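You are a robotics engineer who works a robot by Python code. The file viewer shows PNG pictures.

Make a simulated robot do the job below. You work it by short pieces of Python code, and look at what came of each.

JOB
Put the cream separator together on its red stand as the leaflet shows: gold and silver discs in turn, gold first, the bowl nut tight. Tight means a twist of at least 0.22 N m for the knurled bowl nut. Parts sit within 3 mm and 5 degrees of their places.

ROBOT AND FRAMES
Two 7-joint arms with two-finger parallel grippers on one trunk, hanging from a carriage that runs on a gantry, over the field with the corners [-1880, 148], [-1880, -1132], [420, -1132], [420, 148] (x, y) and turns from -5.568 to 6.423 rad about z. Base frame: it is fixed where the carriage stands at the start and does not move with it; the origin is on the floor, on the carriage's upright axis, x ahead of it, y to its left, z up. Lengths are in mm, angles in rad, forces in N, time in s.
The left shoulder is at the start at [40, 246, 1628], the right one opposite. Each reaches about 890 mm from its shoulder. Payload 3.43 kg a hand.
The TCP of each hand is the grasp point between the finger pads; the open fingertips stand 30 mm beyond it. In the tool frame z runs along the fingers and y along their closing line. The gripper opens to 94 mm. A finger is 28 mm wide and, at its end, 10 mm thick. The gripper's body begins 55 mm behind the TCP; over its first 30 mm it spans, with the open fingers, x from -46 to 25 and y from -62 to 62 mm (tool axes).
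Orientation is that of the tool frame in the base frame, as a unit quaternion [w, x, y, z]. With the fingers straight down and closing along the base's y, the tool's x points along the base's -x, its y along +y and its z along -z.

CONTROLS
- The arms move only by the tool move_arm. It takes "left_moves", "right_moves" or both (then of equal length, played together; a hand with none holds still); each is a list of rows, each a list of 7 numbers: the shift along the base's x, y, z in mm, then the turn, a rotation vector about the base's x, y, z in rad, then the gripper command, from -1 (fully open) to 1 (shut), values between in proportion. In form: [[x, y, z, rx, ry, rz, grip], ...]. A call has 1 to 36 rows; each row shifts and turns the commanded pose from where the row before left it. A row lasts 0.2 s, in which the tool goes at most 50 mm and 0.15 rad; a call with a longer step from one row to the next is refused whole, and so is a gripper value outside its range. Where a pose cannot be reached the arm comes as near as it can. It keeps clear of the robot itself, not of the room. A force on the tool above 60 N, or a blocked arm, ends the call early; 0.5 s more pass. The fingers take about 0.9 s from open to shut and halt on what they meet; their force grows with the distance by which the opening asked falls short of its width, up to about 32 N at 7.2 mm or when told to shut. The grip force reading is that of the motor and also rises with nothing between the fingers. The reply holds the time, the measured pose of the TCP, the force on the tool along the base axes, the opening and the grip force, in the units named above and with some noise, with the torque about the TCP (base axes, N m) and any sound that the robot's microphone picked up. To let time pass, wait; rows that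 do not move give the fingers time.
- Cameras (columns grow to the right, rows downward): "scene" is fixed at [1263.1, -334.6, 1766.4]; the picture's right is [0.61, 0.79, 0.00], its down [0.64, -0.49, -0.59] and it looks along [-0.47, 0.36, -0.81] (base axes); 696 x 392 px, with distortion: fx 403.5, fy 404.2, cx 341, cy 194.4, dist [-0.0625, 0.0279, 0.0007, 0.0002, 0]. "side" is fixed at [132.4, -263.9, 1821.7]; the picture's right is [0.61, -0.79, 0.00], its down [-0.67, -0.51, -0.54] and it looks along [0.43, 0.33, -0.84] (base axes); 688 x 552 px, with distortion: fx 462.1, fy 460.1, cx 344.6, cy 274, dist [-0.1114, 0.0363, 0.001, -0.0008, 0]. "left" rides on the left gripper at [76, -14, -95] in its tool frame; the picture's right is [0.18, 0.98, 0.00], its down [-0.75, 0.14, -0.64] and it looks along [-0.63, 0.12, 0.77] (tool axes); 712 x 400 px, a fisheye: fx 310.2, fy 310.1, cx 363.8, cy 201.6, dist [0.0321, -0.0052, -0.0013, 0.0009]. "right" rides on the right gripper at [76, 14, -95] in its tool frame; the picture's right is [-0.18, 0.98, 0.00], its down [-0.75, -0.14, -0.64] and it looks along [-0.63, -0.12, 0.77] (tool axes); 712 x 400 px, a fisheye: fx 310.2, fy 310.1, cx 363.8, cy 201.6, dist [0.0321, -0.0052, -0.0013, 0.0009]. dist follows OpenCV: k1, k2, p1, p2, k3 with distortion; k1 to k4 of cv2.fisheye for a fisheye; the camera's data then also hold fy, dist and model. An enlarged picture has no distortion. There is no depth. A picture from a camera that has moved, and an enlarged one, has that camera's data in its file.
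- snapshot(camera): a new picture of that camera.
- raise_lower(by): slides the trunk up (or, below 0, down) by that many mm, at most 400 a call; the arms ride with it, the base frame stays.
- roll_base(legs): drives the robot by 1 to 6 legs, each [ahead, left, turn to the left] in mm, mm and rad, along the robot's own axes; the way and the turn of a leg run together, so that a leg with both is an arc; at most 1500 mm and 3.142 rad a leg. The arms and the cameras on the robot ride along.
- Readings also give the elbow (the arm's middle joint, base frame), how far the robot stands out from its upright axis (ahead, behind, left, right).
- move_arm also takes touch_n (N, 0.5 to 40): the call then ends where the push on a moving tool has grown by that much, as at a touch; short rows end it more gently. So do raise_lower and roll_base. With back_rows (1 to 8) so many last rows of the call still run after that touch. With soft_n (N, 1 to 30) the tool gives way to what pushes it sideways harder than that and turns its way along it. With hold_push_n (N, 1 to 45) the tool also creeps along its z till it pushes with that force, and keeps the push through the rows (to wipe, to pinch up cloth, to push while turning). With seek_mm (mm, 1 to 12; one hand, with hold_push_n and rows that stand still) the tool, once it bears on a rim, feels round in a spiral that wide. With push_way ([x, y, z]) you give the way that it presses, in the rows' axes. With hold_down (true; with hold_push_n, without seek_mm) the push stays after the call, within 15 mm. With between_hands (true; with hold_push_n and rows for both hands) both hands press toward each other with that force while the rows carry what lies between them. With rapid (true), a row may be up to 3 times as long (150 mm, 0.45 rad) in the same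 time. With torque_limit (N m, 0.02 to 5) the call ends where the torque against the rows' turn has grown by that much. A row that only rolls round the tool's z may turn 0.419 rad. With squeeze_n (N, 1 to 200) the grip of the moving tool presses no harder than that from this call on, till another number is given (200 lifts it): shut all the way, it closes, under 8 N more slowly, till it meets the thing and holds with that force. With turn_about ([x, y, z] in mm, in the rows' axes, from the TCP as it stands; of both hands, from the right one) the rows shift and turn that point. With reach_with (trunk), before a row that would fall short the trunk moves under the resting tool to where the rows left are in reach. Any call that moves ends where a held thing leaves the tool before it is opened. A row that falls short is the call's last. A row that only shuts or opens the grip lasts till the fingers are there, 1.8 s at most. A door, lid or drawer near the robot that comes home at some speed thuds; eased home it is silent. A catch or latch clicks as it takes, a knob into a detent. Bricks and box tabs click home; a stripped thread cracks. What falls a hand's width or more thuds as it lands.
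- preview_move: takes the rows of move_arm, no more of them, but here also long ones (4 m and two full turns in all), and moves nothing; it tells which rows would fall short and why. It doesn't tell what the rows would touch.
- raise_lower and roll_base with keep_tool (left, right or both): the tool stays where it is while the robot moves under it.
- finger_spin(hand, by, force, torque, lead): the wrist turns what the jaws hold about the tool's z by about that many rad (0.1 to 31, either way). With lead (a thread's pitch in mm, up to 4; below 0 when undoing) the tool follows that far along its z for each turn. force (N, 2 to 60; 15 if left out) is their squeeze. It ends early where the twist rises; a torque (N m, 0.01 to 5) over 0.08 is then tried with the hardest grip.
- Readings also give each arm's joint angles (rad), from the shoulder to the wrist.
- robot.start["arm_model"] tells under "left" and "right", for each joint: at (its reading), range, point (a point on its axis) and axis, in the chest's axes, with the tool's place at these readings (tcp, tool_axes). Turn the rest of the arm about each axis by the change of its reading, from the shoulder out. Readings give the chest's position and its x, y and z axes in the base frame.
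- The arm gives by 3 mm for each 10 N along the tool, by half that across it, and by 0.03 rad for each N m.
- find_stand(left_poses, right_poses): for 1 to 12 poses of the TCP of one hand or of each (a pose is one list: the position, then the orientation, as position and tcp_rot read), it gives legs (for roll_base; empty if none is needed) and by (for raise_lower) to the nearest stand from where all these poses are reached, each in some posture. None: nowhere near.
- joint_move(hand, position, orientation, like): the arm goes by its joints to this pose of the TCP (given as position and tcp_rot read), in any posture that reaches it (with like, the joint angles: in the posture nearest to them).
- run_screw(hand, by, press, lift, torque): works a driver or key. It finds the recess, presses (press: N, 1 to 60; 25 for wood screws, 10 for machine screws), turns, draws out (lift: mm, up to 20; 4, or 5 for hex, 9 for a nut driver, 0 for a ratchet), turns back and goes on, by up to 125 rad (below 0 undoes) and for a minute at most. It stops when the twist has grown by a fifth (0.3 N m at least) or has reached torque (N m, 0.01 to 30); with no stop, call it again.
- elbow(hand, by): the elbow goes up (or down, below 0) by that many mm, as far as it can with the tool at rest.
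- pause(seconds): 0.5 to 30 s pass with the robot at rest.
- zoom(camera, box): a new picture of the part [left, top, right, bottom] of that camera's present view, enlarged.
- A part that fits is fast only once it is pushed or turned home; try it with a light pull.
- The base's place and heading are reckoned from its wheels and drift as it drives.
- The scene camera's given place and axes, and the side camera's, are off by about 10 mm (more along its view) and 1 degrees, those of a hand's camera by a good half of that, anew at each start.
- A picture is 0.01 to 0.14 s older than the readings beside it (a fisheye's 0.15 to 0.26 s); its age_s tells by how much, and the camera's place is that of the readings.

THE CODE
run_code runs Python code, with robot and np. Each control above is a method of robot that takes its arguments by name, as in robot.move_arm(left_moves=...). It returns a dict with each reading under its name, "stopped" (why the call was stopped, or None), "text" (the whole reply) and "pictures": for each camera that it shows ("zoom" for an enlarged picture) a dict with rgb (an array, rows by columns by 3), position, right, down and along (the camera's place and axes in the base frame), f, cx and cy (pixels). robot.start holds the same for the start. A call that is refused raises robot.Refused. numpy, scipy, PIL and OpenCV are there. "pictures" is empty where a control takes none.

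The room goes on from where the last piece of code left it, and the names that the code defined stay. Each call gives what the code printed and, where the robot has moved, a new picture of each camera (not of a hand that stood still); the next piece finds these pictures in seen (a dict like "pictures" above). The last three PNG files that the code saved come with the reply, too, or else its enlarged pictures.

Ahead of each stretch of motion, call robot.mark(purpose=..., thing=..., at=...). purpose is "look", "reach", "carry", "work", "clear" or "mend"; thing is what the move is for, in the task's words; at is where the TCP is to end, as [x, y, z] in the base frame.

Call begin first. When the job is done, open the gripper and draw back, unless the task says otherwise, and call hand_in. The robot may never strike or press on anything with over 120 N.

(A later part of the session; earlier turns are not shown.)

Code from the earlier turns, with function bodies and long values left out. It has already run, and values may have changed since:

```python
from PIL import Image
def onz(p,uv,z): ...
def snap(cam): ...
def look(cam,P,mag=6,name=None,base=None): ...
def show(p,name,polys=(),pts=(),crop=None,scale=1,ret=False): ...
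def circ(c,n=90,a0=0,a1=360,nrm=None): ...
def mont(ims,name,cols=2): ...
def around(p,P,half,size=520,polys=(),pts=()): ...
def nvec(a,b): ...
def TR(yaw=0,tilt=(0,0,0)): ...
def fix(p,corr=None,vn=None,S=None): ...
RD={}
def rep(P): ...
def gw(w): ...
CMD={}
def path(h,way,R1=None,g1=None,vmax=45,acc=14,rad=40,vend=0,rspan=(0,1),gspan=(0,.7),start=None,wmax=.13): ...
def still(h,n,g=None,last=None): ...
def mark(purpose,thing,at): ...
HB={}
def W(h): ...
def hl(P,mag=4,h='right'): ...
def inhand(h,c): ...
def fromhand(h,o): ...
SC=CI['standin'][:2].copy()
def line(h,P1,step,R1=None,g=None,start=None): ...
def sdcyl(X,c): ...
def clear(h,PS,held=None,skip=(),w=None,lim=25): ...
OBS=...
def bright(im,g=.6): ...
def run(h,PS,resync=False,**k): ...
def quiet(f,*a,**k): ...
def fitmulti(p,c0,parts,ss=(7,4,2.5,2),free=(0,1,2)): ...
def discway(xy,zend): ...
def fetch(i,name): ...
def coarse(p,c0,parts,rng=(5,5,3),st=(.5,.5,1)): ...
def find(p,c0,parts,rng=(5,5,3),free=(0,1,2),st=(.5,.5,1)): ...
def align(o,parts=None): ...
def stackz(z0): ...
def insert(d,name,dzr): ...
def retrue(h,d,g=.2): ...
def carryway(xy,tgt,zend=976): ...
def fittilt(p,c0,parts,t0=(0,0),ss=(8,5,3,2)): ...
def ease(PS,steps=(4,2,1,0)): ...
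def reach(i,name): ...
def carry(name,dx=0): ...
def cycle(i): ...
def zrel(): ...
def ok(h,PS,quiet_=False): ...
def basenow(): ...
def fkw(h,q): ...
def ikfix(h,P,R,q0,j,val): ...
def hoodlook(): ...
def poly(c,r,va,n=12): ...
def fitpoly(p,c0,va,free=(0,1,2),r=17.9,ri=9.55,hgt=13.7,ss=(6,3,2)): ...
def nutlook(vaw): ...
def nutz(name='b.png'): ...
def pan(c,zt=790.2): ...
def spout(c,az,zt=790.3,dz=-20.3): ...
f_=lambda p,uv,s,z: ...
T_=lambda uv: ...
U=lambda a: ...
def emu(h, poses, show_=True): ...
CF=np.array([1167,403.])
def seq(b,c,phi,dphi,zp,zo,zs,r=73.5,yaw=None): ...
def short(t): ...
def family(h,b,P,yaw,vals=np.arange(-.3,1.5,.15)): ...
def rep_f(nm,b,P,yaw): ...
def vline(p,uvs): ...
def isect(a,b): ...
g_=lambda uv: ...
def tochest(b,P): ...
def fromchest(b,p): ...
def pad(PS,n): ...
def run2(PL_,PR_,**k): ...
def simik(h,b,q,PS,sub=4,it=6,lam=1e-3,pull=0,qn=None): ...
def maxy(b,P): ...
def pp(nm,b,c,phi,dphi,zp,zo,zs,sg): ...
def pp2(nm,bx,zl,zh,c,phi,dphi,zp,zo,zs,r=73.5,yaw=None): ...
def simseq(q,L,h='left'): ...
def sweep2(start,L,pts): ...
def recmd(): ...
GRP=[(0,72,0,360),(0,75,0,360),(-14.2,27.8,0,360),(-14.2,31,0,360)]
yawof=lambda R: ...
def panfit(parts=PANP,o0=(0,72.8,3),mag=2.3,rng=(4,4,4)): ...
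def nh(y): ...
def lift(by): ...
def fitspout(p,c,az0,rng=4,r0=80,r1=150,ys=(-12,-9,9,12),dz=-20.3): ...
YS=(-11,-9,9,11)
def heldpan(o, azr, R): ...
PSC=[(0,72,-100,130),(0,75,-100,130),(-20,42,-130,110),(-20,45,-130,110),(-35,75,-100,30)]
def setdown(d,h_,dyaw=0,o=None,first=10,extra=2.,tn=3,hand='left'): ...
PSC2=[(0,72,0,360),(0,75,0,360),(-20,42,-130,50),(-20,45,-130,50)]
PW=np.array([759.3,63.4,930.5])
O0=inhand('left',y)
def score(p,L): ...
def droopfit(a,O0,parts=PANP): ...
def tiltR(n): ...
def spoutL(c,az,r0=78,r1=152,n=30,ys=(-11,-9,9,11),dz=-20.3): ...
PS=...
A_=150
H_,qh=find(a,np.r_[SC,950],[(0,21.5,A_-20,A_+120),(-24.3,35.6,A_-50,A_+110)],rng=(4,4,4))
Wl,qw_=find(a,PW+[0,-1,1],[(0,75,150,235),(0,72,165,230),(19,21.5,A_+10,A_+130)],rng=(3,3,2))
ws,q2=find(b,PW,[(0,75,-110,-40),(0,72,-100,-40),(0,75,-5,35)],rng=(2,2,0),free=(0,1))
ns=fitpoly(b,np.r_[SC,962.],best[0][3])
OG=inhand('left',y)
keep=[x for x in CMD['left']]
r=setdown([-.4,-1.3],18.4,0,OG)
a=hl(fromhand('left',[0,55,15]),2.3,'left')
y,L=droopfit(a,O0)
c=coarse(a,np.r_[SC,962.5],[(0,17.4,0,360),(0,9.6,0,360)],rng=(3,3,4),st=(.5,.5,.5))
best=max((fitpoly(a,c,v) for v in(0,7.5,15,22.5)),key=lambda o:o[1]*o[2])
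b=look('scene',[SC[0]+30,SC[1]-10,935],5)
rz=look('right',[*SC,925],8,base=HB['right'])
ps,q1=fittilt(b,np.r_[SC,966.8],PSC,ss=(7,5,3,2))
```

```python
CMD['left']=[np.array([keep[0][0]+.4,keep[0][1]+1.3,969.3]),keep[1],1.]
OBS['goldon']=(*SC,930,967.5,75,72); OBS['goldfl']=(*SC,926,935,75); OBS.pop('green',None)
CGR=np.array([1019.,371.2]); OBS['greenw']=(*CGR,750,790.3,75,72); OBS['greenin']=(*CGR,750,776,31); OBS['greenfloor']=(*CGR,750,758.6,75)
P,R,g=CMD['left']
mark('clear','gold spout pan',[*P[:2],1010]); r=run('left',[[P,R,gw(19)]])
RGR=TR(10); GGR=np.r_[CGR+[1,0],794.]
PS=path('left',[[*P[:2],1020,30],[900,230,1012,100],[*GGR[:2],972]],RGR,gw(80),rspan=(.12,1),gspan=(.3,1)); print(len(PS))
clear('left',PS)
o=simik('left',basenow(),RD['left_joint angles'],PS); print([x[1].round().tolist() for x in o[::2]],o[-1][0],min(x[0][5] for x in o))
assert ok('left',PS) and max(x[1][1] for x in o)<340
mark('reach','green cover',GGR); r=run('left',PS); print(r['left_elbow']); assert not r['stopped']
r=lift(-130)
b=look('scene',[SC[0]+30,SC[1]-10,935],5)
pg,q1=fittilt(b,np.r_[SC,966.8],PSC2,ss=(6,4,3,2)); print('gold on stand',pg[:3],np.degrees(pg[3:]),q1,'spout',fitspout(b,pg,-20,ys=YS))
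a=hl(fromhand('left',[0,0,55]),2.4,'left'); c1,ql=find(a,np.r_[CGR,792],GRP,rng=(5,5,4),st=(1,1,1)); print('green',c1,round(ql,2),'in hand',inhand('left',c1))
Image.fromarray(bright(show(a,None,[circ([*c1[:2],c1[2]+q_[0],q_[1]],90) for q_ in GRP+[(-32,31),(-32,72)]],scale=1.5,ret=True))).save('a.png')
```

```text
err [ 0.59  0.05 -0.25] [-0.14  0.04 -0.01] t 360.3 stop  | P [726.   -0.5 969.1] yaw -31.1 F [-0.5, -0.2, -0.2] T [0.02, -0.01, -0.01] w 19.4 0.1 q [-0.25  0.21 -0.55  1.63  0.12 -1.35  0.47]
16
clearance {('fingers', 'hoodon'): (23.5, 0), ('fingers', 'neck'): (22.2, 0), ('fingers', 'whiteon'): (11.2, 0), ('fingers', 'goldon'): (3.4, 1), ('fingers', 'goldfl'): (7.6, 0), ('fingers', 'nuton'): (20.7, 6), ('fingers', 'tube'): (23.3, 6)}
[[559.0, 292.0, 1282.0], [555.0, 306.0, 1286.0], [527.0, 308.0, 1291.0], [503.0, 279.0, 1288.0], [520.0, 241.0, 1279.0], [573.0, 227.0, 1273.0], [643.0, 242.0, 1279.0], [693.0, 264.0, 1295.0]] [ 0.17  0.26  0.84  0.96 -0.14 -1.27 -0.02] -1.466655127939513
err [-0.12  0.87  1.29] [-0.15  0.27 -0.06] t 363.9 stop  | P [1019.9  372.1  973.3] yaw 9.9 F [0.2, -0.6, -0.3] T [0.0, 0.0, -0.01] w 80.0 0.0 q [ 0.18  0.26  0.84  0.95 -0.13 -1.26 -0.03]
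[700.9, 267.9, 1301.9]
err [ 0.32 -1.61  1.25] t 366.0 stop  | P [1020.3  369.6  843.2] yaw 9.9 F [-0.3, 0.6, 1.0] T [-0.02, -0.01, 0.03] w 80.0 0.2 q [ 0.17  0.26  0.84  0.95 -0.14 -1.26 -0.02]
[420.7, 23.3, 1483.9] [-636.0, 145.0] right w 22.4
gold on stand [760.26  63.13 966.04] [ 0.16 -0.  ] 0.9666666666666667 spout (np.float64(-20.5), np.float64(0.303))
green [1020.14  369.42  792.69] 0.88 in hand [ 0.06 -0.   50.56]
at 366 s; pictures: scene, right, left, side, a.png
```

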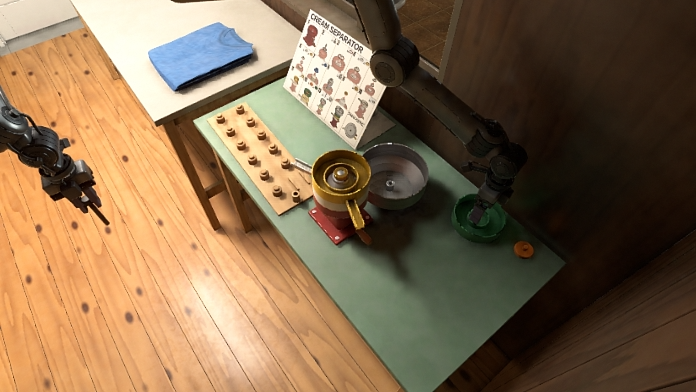

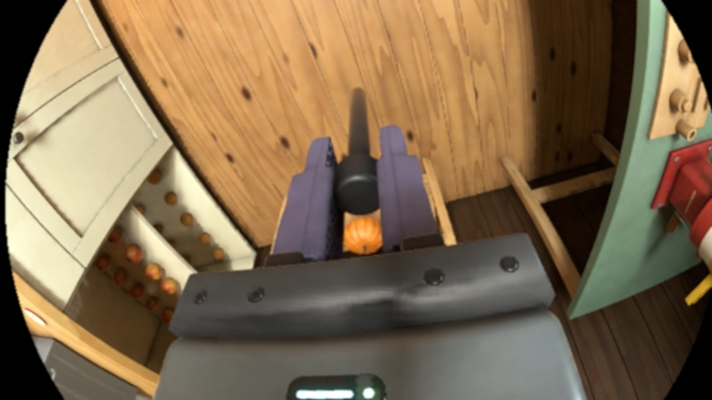

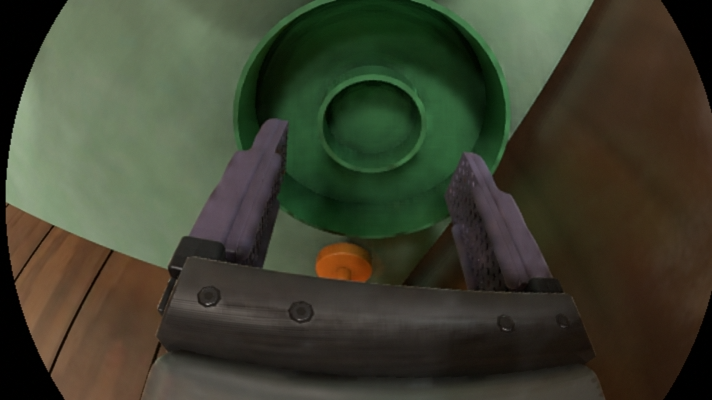

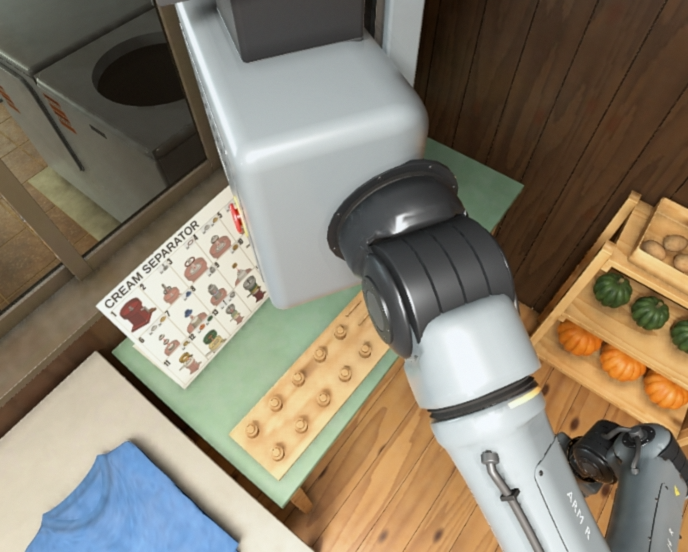

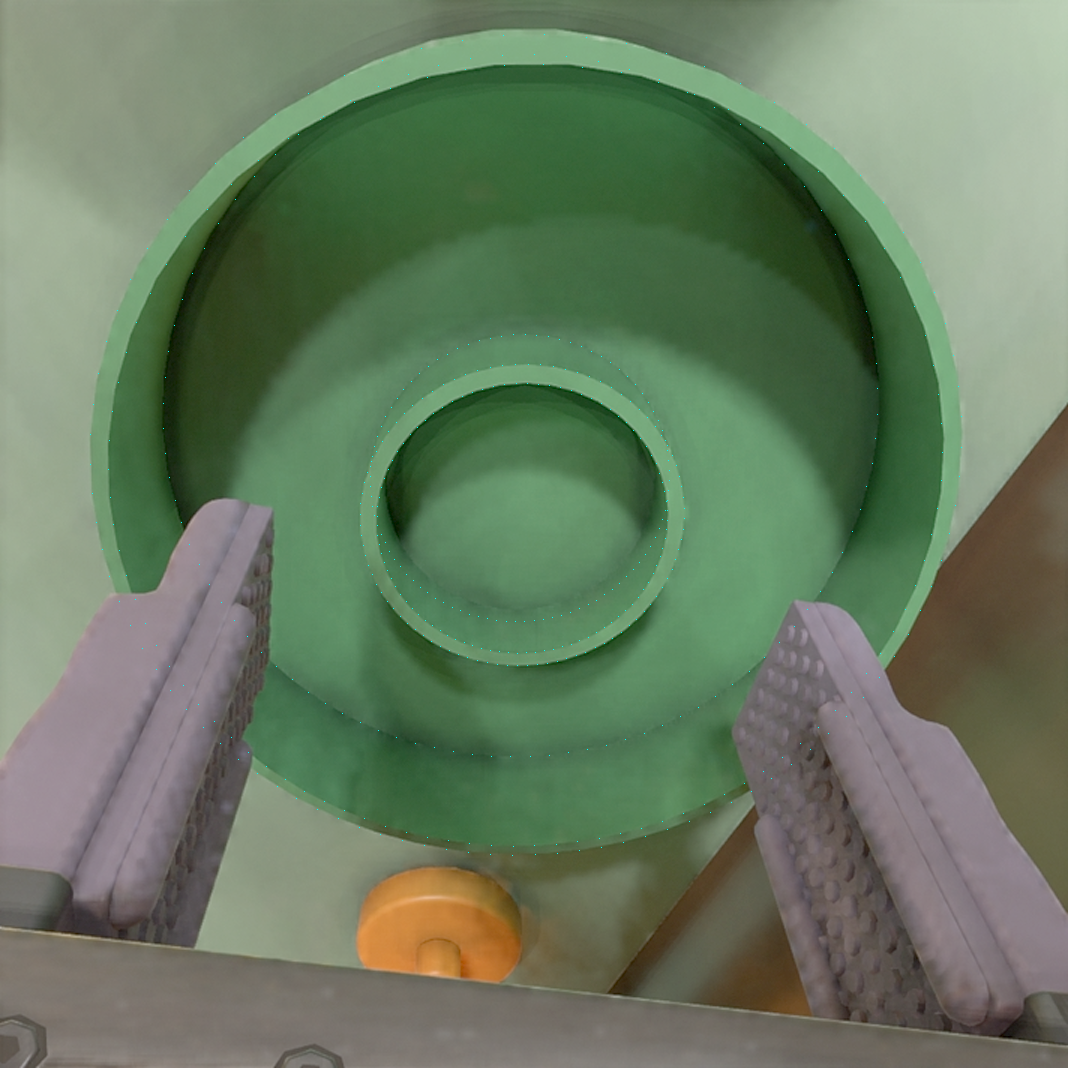

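```python
PG=np.array([760.3,63.1,966.3])
o=inhand('left',c1); P=CMD['left'][0]+RGR.apply(o-[0,-.2,1.5]); print(P)
PS=path('left',[[*P[:2],P[2]+32,10],P],RGR); PS+=still('left',1,1,PS[-1]); assert ok('left',PS)
r=run('left',PS); assert not r['stopped'] and 58<r['left_gripper_width']<64
GRP2=[(0,72,-100+190,100+190),(0,75,-100+190,100+190),(-14.2,27.8,0,360),(-14.2,31,0,360),(-32,72,60,300)]
def grfit():
    a=hl(fromhand('left',[5,0,12]),2,'left'); c,ql=find(a,fromhand('left',[0,0,1.5]),GRP2,rng=(3,3,3),st=(1,1,1)); y,q2=fittilt(a,c,GRP2,ss=(6,4,3,2)); n=nvec(*y[3:])
    print('cover',y[:3].round(2),'tilt',np.degrees(y[3:]).round(2),'q',round(ql,2),round(q2,2),'in hand',inhand('left',y).round(2),np.degrees(nh(y)[:2]).round(2)); return y,a,[circ([*(y[:3]+n*q_[0]),q_[1]],90,nrm=n) for q_ in GRP2]
y,a,L=grfit()
mark('carry','green cover',[*SC,1004]); r=lift(138)
y,a,L=grfit(); OGR=inhand('left',y)
Image.fromarray(bright(show(a,None,L,scale=1.5,ret=True))).save('a.png')
```

```text
[1019.9   371.38  792.94]
err [-0.55  0.7  -0.26] [-0.03  0.16 -0.04] t 368.8 stop  | P [1019.4  372.1  792.7] yaw 10.0 F [-0.1, 0.1, -0.6] T [0.06, -0.03, 0.01] w 60.7 31.6 q [ 0.26  0.35  0.79  0.61 -0.11 -1.04 -0.04]
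cover [1019.11  371.56  792.74] tilt [0.08 0.03] q 0.79 0.79 in hand [ 0.34 -0.47 -0.06] [0.09 0.01]
err [ 0.32  1.89 -0.67] t 371.2 stop  | P [1020.2  373.3  930.3] yaw 9.9 F [-0.1, -0.8, -1.6] T [-0.02, -0.01, 0.0] w 60.7 31.5 q [ 0.26  0.35  0.79  0.62 -0.11 -1.05 -0.04]
[419.7, 20.7, 1620.0] [-774.0, 7.0] right w 22.4
cover [1020.    372.76  930.34] tilt [0.1 0.1] q 0.79 0.8 in hand [ 0.31 -0.47 -0.07] [0.05 0.01]
at 371 s; pictures: scene, right, left, side, a.png
```

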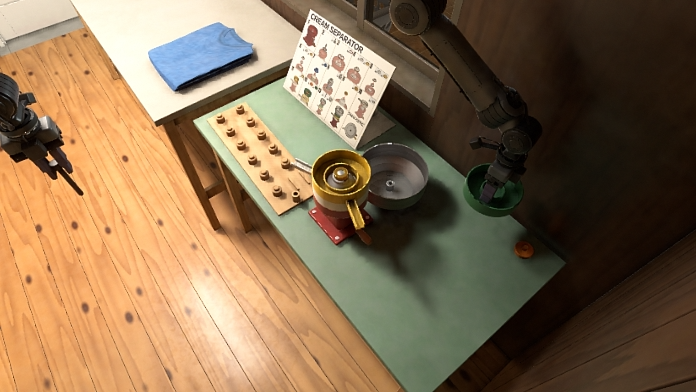

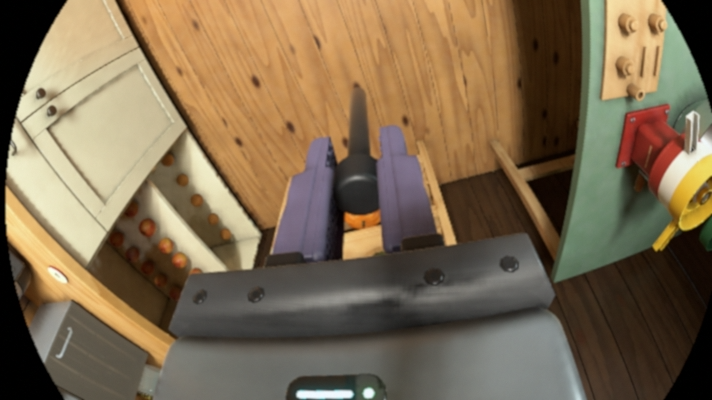

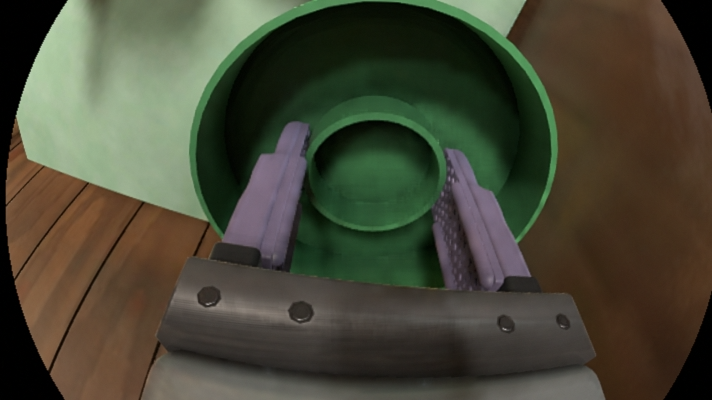

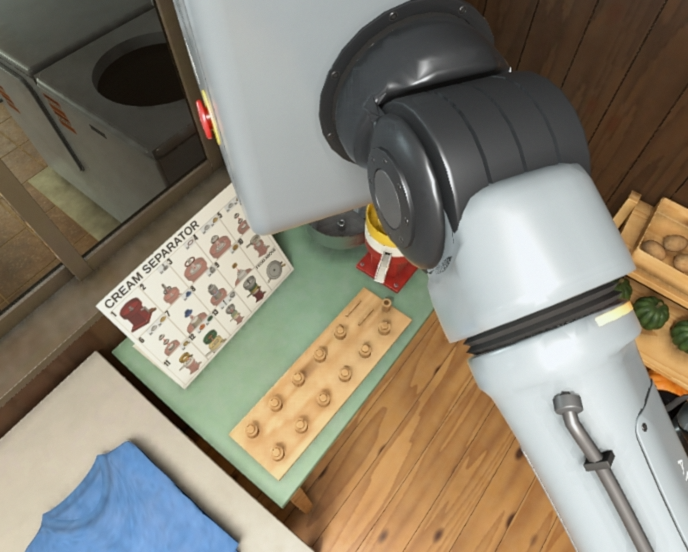

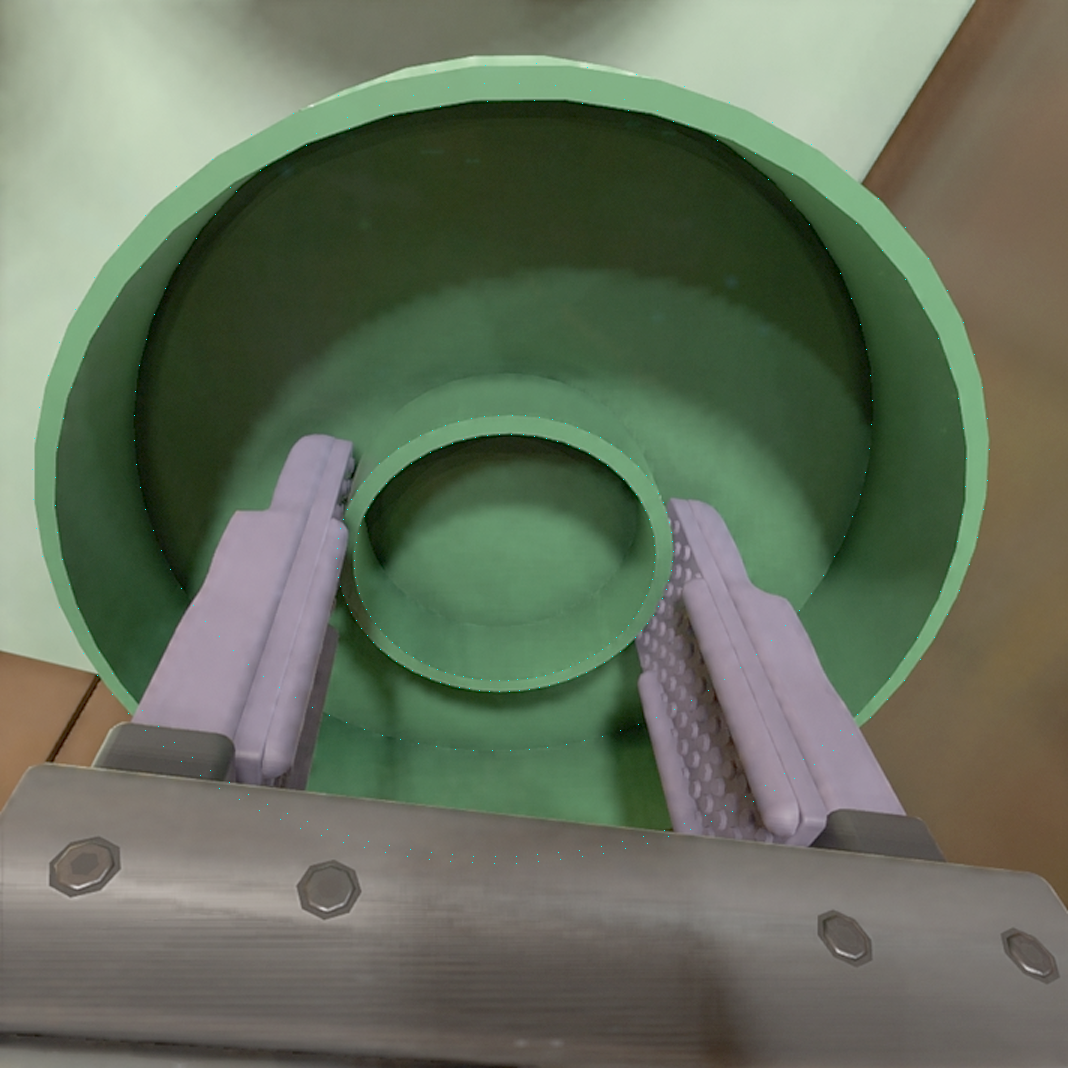

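```python
for k in('greenw','greenin','greenfloor'): OBS.pop(k,None)
OBS['goldspout']=lambda X:np.min([sdcyl(X,(*(SC+t*U(-20)),930,947,11)) for t in np.arange(80,156,8)],0)
RS_=TR(-5); HGR=heldpan(OGR,None,CMD['left'][1]); TGT=np.array([760.0,62.9])
B=np.r_[TGT,1002.3]-RS_.apply(OGR)+[.4,0,.8]; P0=CMD['left'][0]
PS=ease(path('left',[[P0[0]-85,P0[1]-100,1034,110],[*B[:2],1034,40],[*B[:2],B[2]+18+3]],RS_,vend=5,rspan=(0,.8)),(2,1,0,0)); print(len(PS),PS[-1][0])
clear('left',PS,held=HGR,w=61)
o=simik('left',basenow(),RD['left_joint angles'],PS); print([x[1].round().tolist() for x in o[::3]],o[-1][0],min(x[0][5] for x in o))
assert ok('left',PS) and max(x[1][1] for x in o)<340
r=run('left',PS); print(r['left_elbow'])
y,a,L=grfit()
b=look('scene',[*SC,985],6); rz=look('right',[*SC,975],8,base=HB['right'])
GSC=[(0,72,-130,60),(0,75,-130,60),(-36,75,-100,25)]
ps,q1=find(b,y[:3],GSC,rng=(3,3,3)); print('scene cover',ps,q1)
for zz in(-1,0,1): print(fitmulti(b,np.r_[ps[:2],y[2]+zz],GSC,free=(0,1)))
Image.fromarray(bright(show(b,None,[circ([*ps,75],100),circ([*PG,75],100)],scale=2,ret=True))).save('a.png')
Image.fromarray(bright(np.rot90(show(rz,None,[circ([*ps,75],100),circ([*ps[:2],ps[2]-36,75],100),circ([*PG,75],100)],scale=1.5,ret=True),2).copy())).save('b.png')
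```

```text
17 [ 760.75   63.34 1021.03]
clearance {('held', 'goldon'): (12.6, 14)}
[[723.0, 273.0, 1317.0], [625.0, 232.0, 1283.0], [530.0, 213.0, 1284.0], [478.0, 255.0, 1299.0], [486.0, 282.0, 1301.0], [486.0, 282.0, 1301.0]] [-0.44  0.05 -0.15  1.85  0.12 -1.41  0.49] -1.4866806971851387
err [ 1.73 -0.74 -0.72] [-0.14 -0.02 -0.06] t 374.6 stop  | P [ 762.5   62.6 1020.3] yaw -5.1 F [0.2, 0.0, -0.9] T [0.0, -0.01, -0.01] w 60.7 32.1 q [-0.44  0.04 -0.15  1.84  0.13 -1.4   0.47]
[485.5, 281.7, 1302.0]
cover [ 762.24   62.11 1020.28] tilt [-0.09  0.05] q 0.81 0.79 in hand [ 0.19 -0.51  0.03] [ 0.06 -0.1 ]
scene cover [ 760.15   62.34 1019.75] 0.9666666666666667
(array([ 759.88,   62.54, 1019.28]), 0.9666666666666667)
(array([ 760.45,   62.1 , 1020.28]), 0.9555555555555556)
(array([ 761.03,   61.66, 1021.28]), 0.95)
at 375 s; pictures: scene, left, side, a.png, b.png
```

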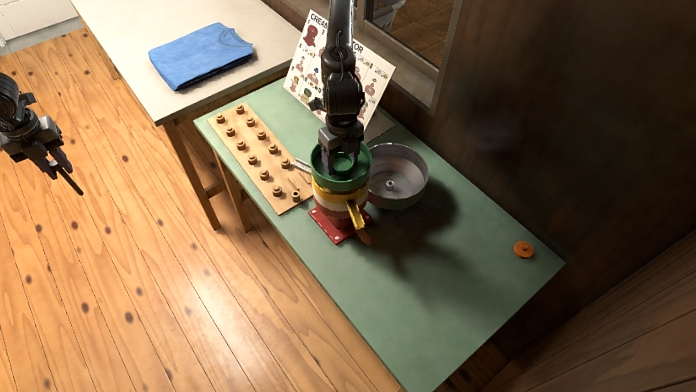

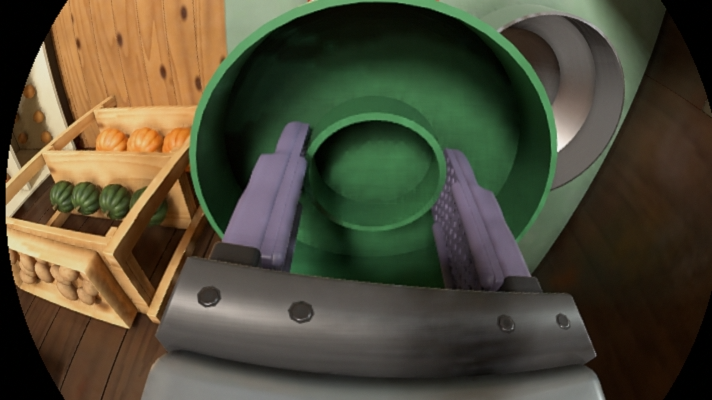

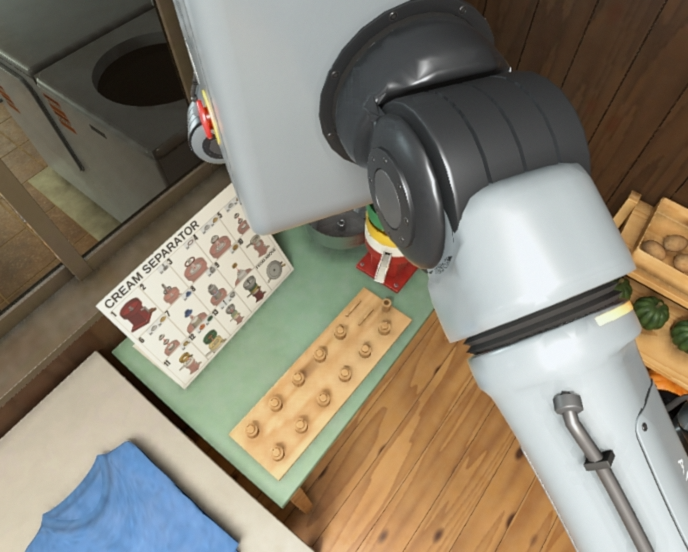

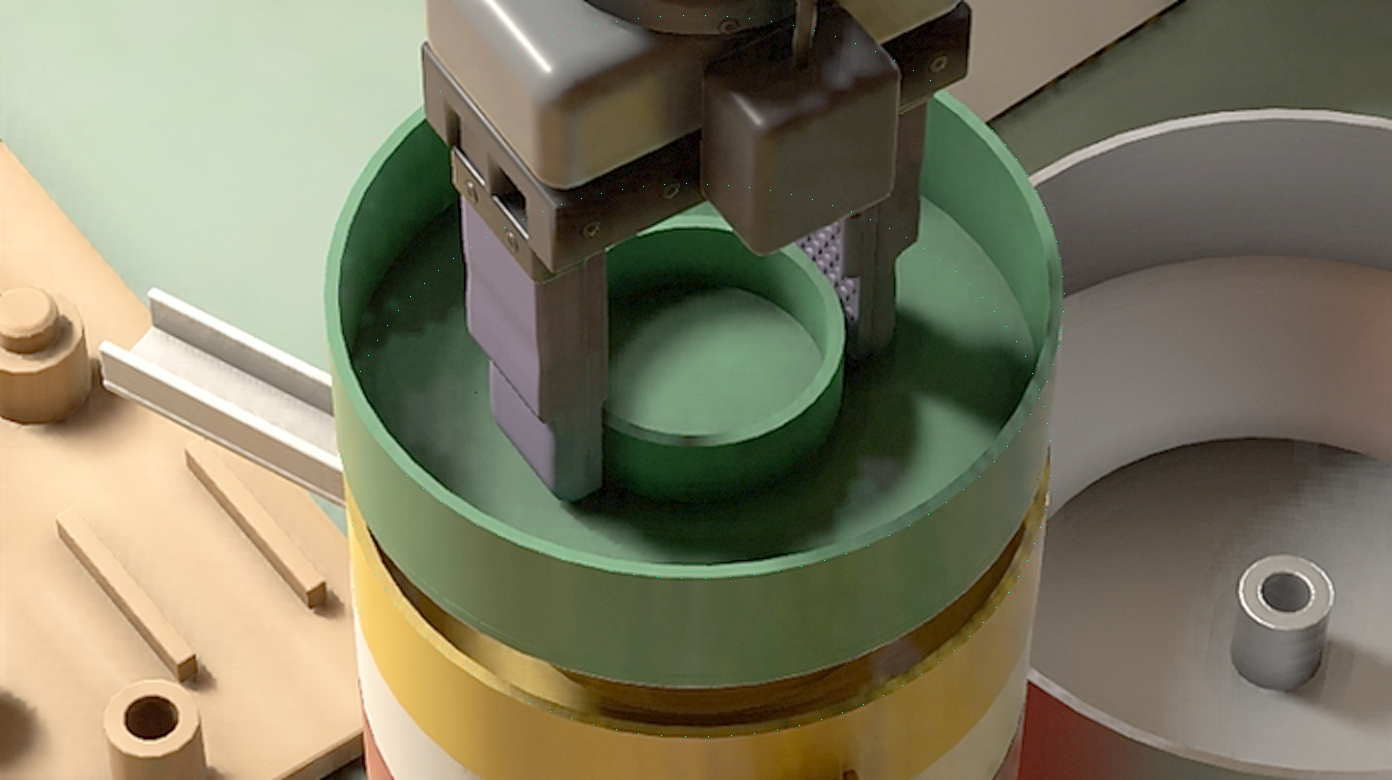

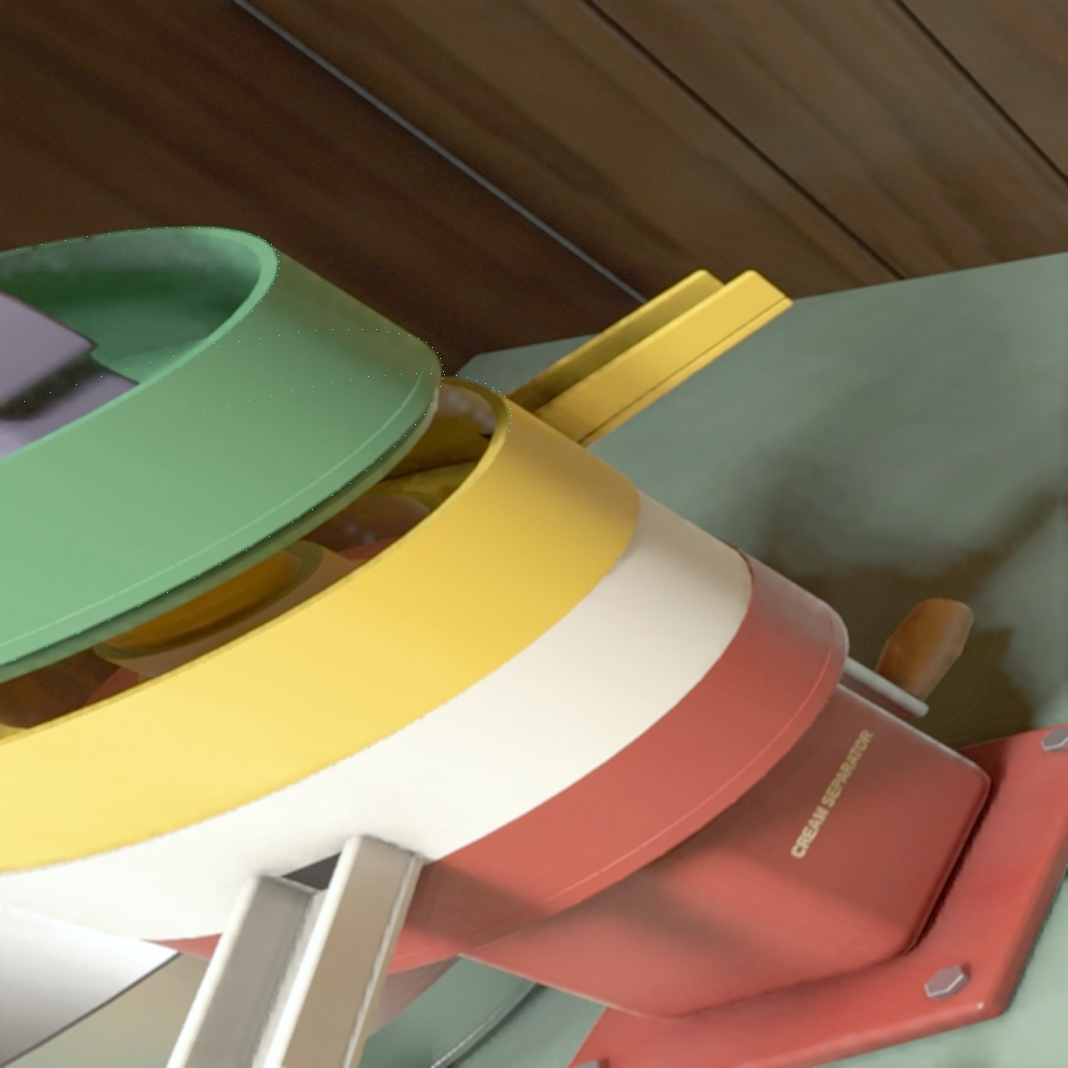

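```python
def setdown(d,h_,first=10,extra=2.,tn=3,hand='left',step=1.5):
    P0,R1,g=CMD[hand]; P1=P0+[-d[0],-d[1],0]
    PS=[[P1-[0,0,first*.3],R1,g],[P1-[0,0,first*.7],R1,g],[P1-[0,0,first],R1,g]]; PS+=line(hand,P1-[0,0,h_+extra],step,start=PS[-1]); assert ok(hand,PS)
    z0=W(hand)[0][2]; r=run(hand,PS,touch_n=tn); dz=z0-W(hand)[0][2]; print('went down',round(dz,1),'of',h_)
    if r['stopped']: CMD[hand]=[np.r_[P1[:2],(W(hand)[0][2]+(rep([0,0,0])[2]*0+r[hand+'_position'][2]))/2],R1,g]
    return r
r=setdown([.8,-.9],17.6)
y,a,L=grfit()
b=look('scene',[*SC,975],6); rz=look('right',[*SC,975],8,base=HB['right'])
ps,q1=find(b,np.r_[TGT,1002],GSC,rng=(3,3,3)); print('scene cover',ps,q1,fittilt(b,ps,GSC,ss=(3,2)))
mont([bright(show(b,None,[],scale=1.5,ret=True)),bright(np.rot90(rz['rgb'],2).copy())],'a.png',1)
```

```text
err [0.06 0.36 2.12] [-0.15  0.02 -0.12] t 377.2 stop stopped in row 10 (left hand): the force on the tool changed by as much as was asked; the commanded pose now l | P [ 760.    64.6 1003.5] yaw -5.1 F [0.7, 0.6, 0.6] T [0.03, -0.02, -0.04] w 60.7 32.3 q [-0.43  0.03 -0.14  1.79  0.13 -1.36  0.47]
went down 16.8 of 17.6
cover [ 759.82   64.09 1003.53] tilt [0.07 0.01] q 0.78 0.79 in hand [ 0.14 -0.52  0.02] [-0.06 -0.14]
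scene cover [ 759.25   64.13 1002.44] 0.7888888888888889 (array([758.53,  64.87, 999.93,  -0.02,   0.01]), 0.7722222222222223)
at 377 s; pictures: scene, left, side, a.png
```

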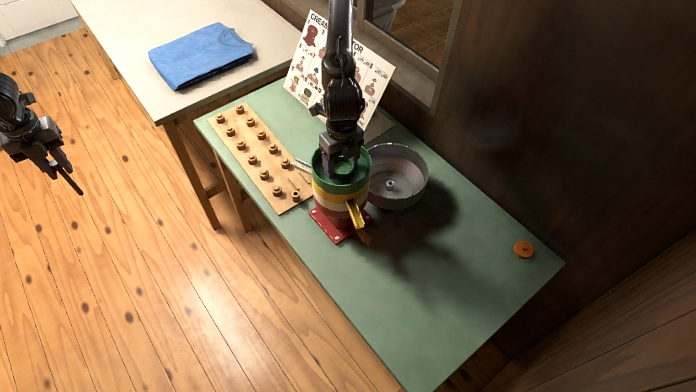

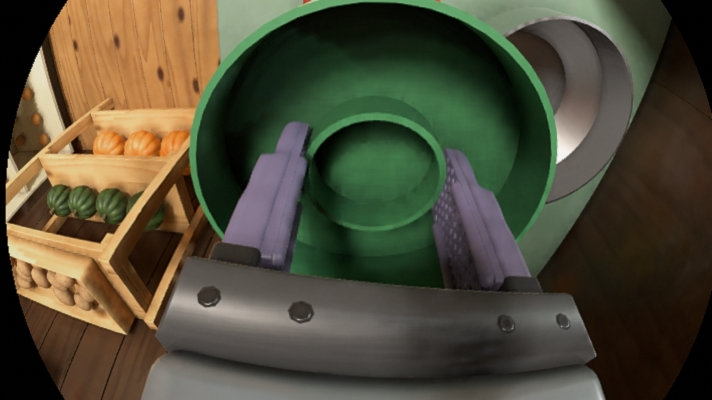

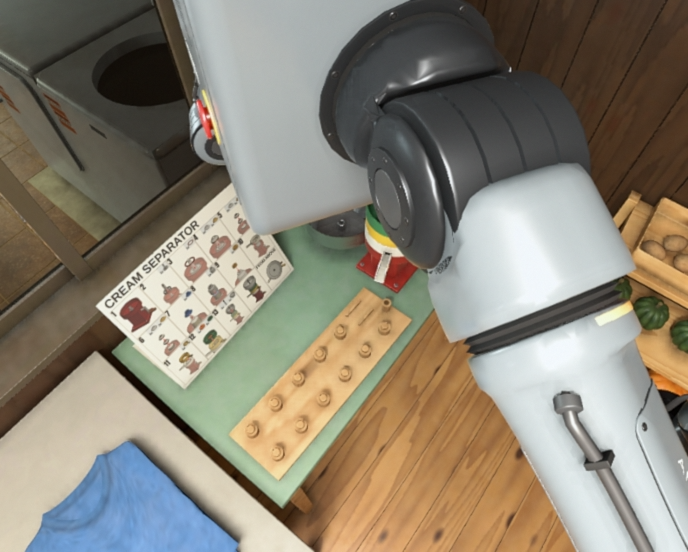

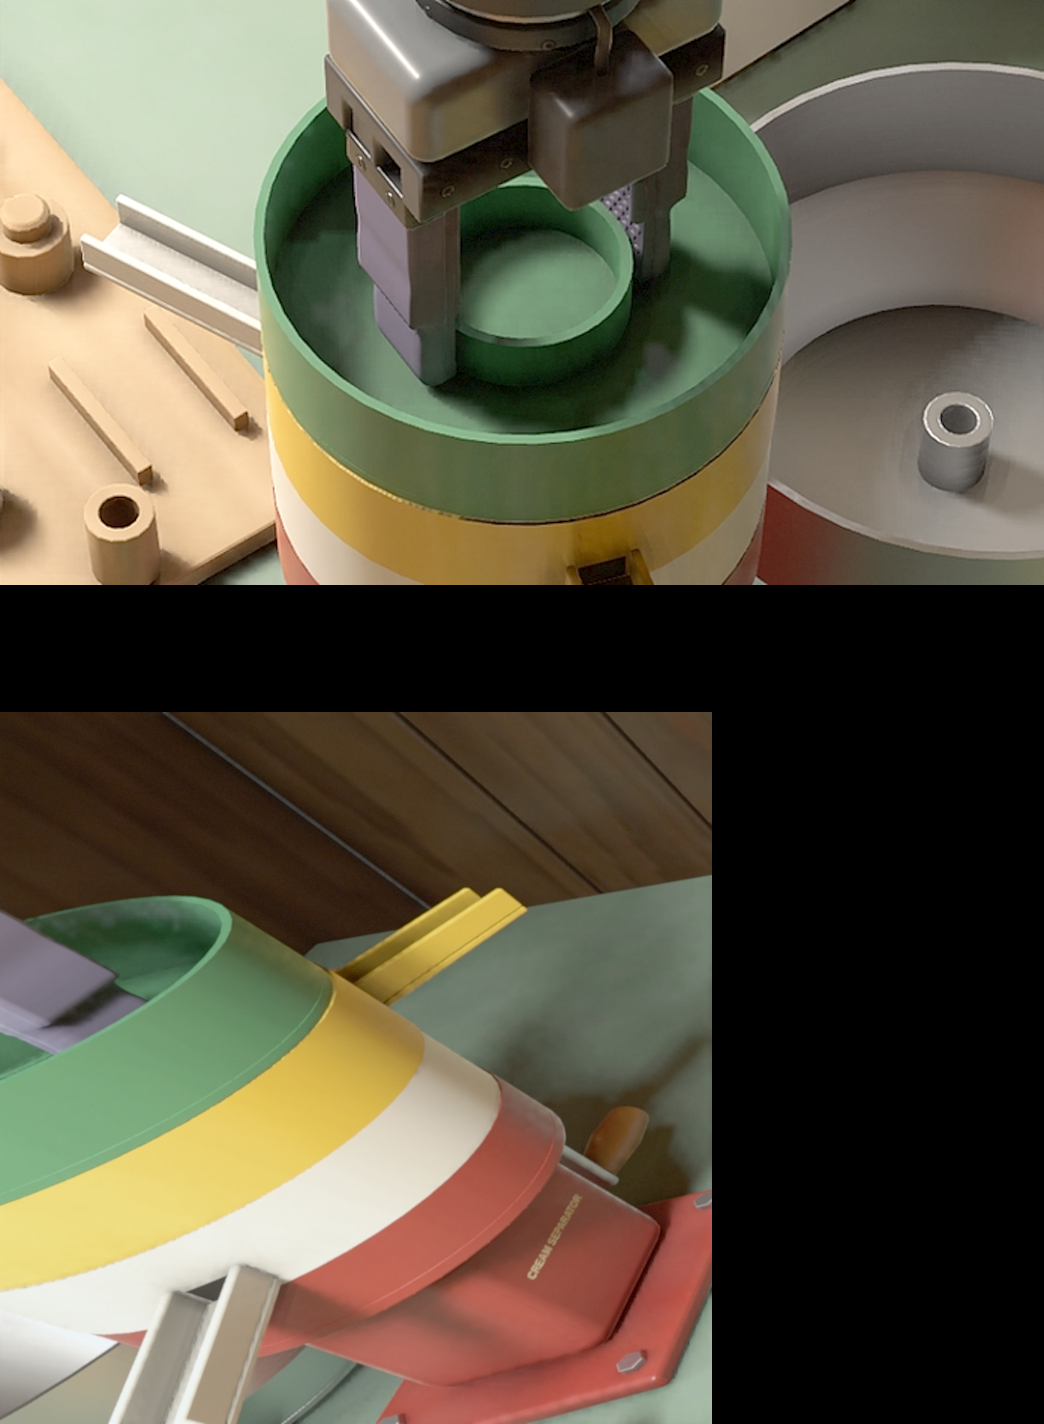

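```python
P,R,g=CMD['left']; P=P+[.5,-.9,0]
mark('clear','green cover',[*P[:2],1048]); r=run('left',[[P,R,g],[P,R,g],[P,R,gw(76)]])
sd=snap('side'); q=fix(sd); o_=q['position']
u1=onz(q,np.array([275,303.]),1000.)-o_; u2=onz(q,np.array([255,232.]),1000.)-o_
h1,h2=np.hypot(*u1[:2]),np.hypot(*u2[:2]); dist=120/(u2[2]/h2-u1[2]/h1); print('trunk corner',o_+u1*dist/h1,'at chest 1492')
OBS['greenon']=(*SC,966,1003,75,72); OBS['greenring']=(*SC,966,989,31); OBS['greenfl']=(*SC,962,970.6,75)
bf=look('scene',[*CF,765],6); FLP=[(0,25,0,360),(-9,25,-130,30)]
Image.fromarray(bright(around(bf,[*CF,765],45,900,[circ([*CF,761,25],60),circ([*CF,750,25],60),circ([*CF,774.5,6.5],30)]))).save('a.png')
RF=TR(20)
PS=path('left',[[*P[:2],1054,25],[990,255,1056,160],[*(CF+[1,0]),1168]],RF,gw(30),rspan=(.1,1),gspan=(.3,1)); print(len(PS))
clear('left',PS)
o=simik('left',basenow(),RD['left_joint angles'],PS); print([(x[1].round().tolist(),round(x[0][5],2)) for x in o[::2]],o[-1][0])
b=basenow(); b=(*b[:3],b[3]-332); o2=simik('left',b,o[-1][0],[[np.r_[CF,794],RF]],sub=8); print(o2)
print(ok('left',PS+[[PS[-1][0]-[0,0,43],RF,gw(30)]]))
```

```text
err [1.53 0.21 0.57] [-0.1  -0.08 -0.07] t 378.2 stop  | P [ 762.    63.6 1004.4] yaw -5.1 F [-0.1, -0.5, 0.0] T [-0.01, 0.04, -0.02] w 75.7 0.1 q [-0.43  0.03 -0.14  1.79  0.13 -1.36  0.47]
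trunk corner [ 261.85  -73.8  1406.08] at chest 1492
crop scene (249, 98, 436, 285) 4.81
18
clearance {('fingers', 'nuton'): (23.8, 0), ('fingers', 'goldon'): (23.1, 0), ('fingers', 'greenon'): (15.2, 0), ('fingers', 'greenring'): (6.4, 1), ('fingers', 'greenfl'): (5.9, 0), ('body', 'wall'): (14.2, 17)}
[([486.0, 279.0, 1300.0], np.float64(-1.38)), ([484.0, 285.0, 1302.0], np.float64(-1.48)), ([485.0, 256.0, 1297.0], np.float64(-1.51)), ([521.0, 222.0, 1285.0], np.float64(-1.55)), ([579.0, 211.0, 1280.0], np.float64(-1.58)), ([645.0, 220.0, 1286.0], np.float64(-1.61)), ([712.0, 240.0, 1308.0], np.float64(-1.62)), ([777.0, 268.0, 1348.0], np.float64(-1.61)), ([819.0, 288.0, 1389.0], np.float64(-1.56))] [ 0.56  0.55  0.69  0.78 -0.   -1.55  0.04]
[(array([ 0.6 ,  0.58,  0.67,  0.59, -0.  , -1.4 ,  0.04]), array([ 833.72,  294.25, 1076.26]), np.float64(4.955494368392322e-13))]
True
at 378 s; pictures: scene, left, side, a.png
```

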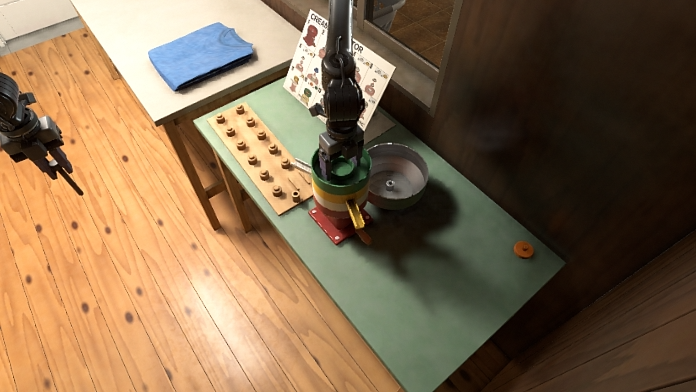

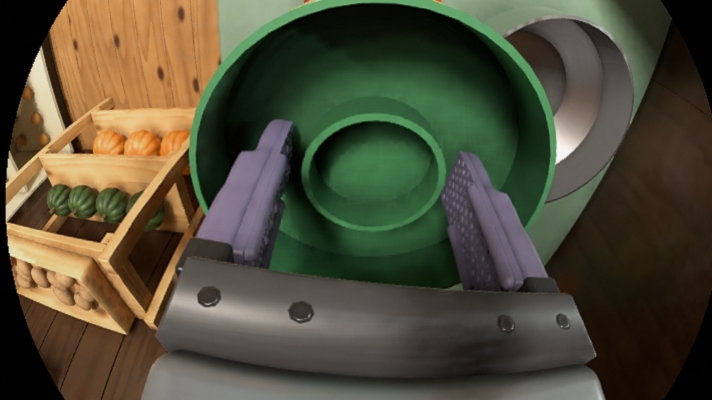

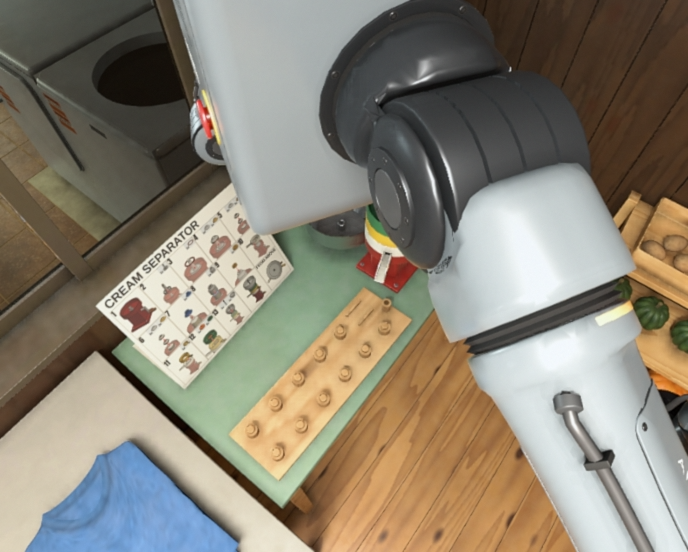

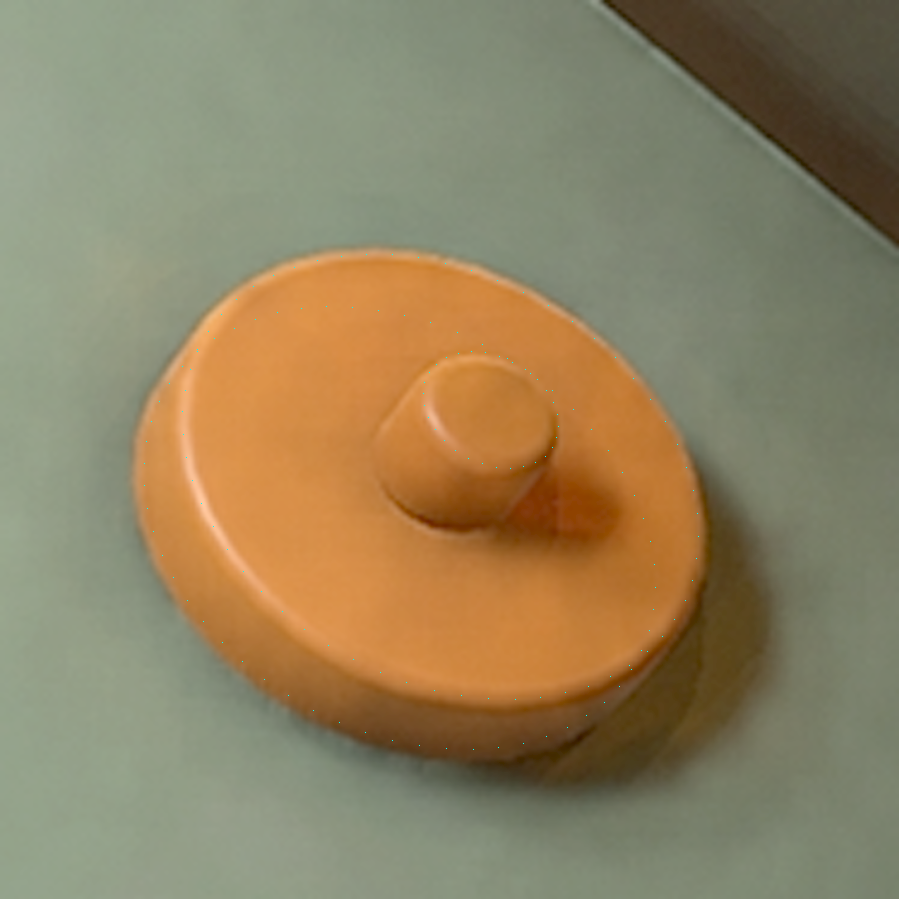

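```python
RF=TR(8); CF=np.array([1167.,402.8])
PS=path('left',[[*P[:2],1054,25],[990,255,1056,160],[*(CF+[1,-1]),1164]],RF,gw(30),rspan=(.1,1),gspan=(.3,1))
assert ok('left',PS)
mark('reach','float',[*CF,796]); r=run('left',PS); print(r['left_elbow'],r['stands out']); assert not r['stopped']
b=look('scene',[*SC,975],6); GSC2=[(0,72,0,360),(0,75,0,360),(-14.2,27.8,0,360),(-14.2,31,0,360)]
pgr,q1=find(b,np.r_[TGT,1002],GSC2,rng=(3,3,3)); print('cover on stand',pgr,q1,fittilt(b,pgr,GSC2,ss=(3,2)))
r=lift(-332); print(r['left_elbow'])
FLP=[(0,26,0,360),(13,6.8,0,360)]
a=hl(fromhand('left',[0,0,60]),4,'left'); c1,ql=find(a,np.r_[CF,763],FLP,rng=(5,5,4),st=(1,1,1)); print('float',c1,round(ql,2),'in hand',inhand('left',c1))
Image.fromarray(bright(show(a,None,[circ([*c1[:2],c1[2]+q_[0],q_[1]],70) for q_ in FLP+[(-11,26),(0,7)]],scale=1.5,ret=True))).save('a.png')
```

```text
err [-0.17  0.43  1.26] [0.22 0.02 0.09] t 382.1 stop  | P [1167.8  402.2 1165.3] yaw 8.1 F [-0.4, -0.9, 1.1] T [0.02, -0.02, 0.01] w 29.8 0.1 q [ 0.56  0.56  0.69  0.76 -0.07 -1.53 -0.11]
[824.3, 294.7, 1400.0] [502.0, 94.0, 766.0, 640.0]
cover on stand [ 760.83   62.83 1002.85] 0.9916666666666667 (array([ 760.47,   63.14, 1002.26,    0.  ,    0.  ]), 0.9958333333333333)
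err [0.91 0.47 0.68] t 386.8 stop  | P [1168.9  402.3  832.7] yaw 8.1 F [-0.1, 0.0, -0.1] T [0.02, -0.01, 0.01] w 29.8 0.1 q [ 0.56  0.56  0.69  0.75 -0.06 -1.52 -0.11]
[419.1, 22.0, 1291.1] [-441.0, 340.0] right w 22.4
[822.8, 296.6, 1072.2]
float [1168.28  402.44  761.77] 0.59 in hand [ 0.61 -0.12 70.91]
at 387 s; pictures: scene, right, left, side, a.png
```

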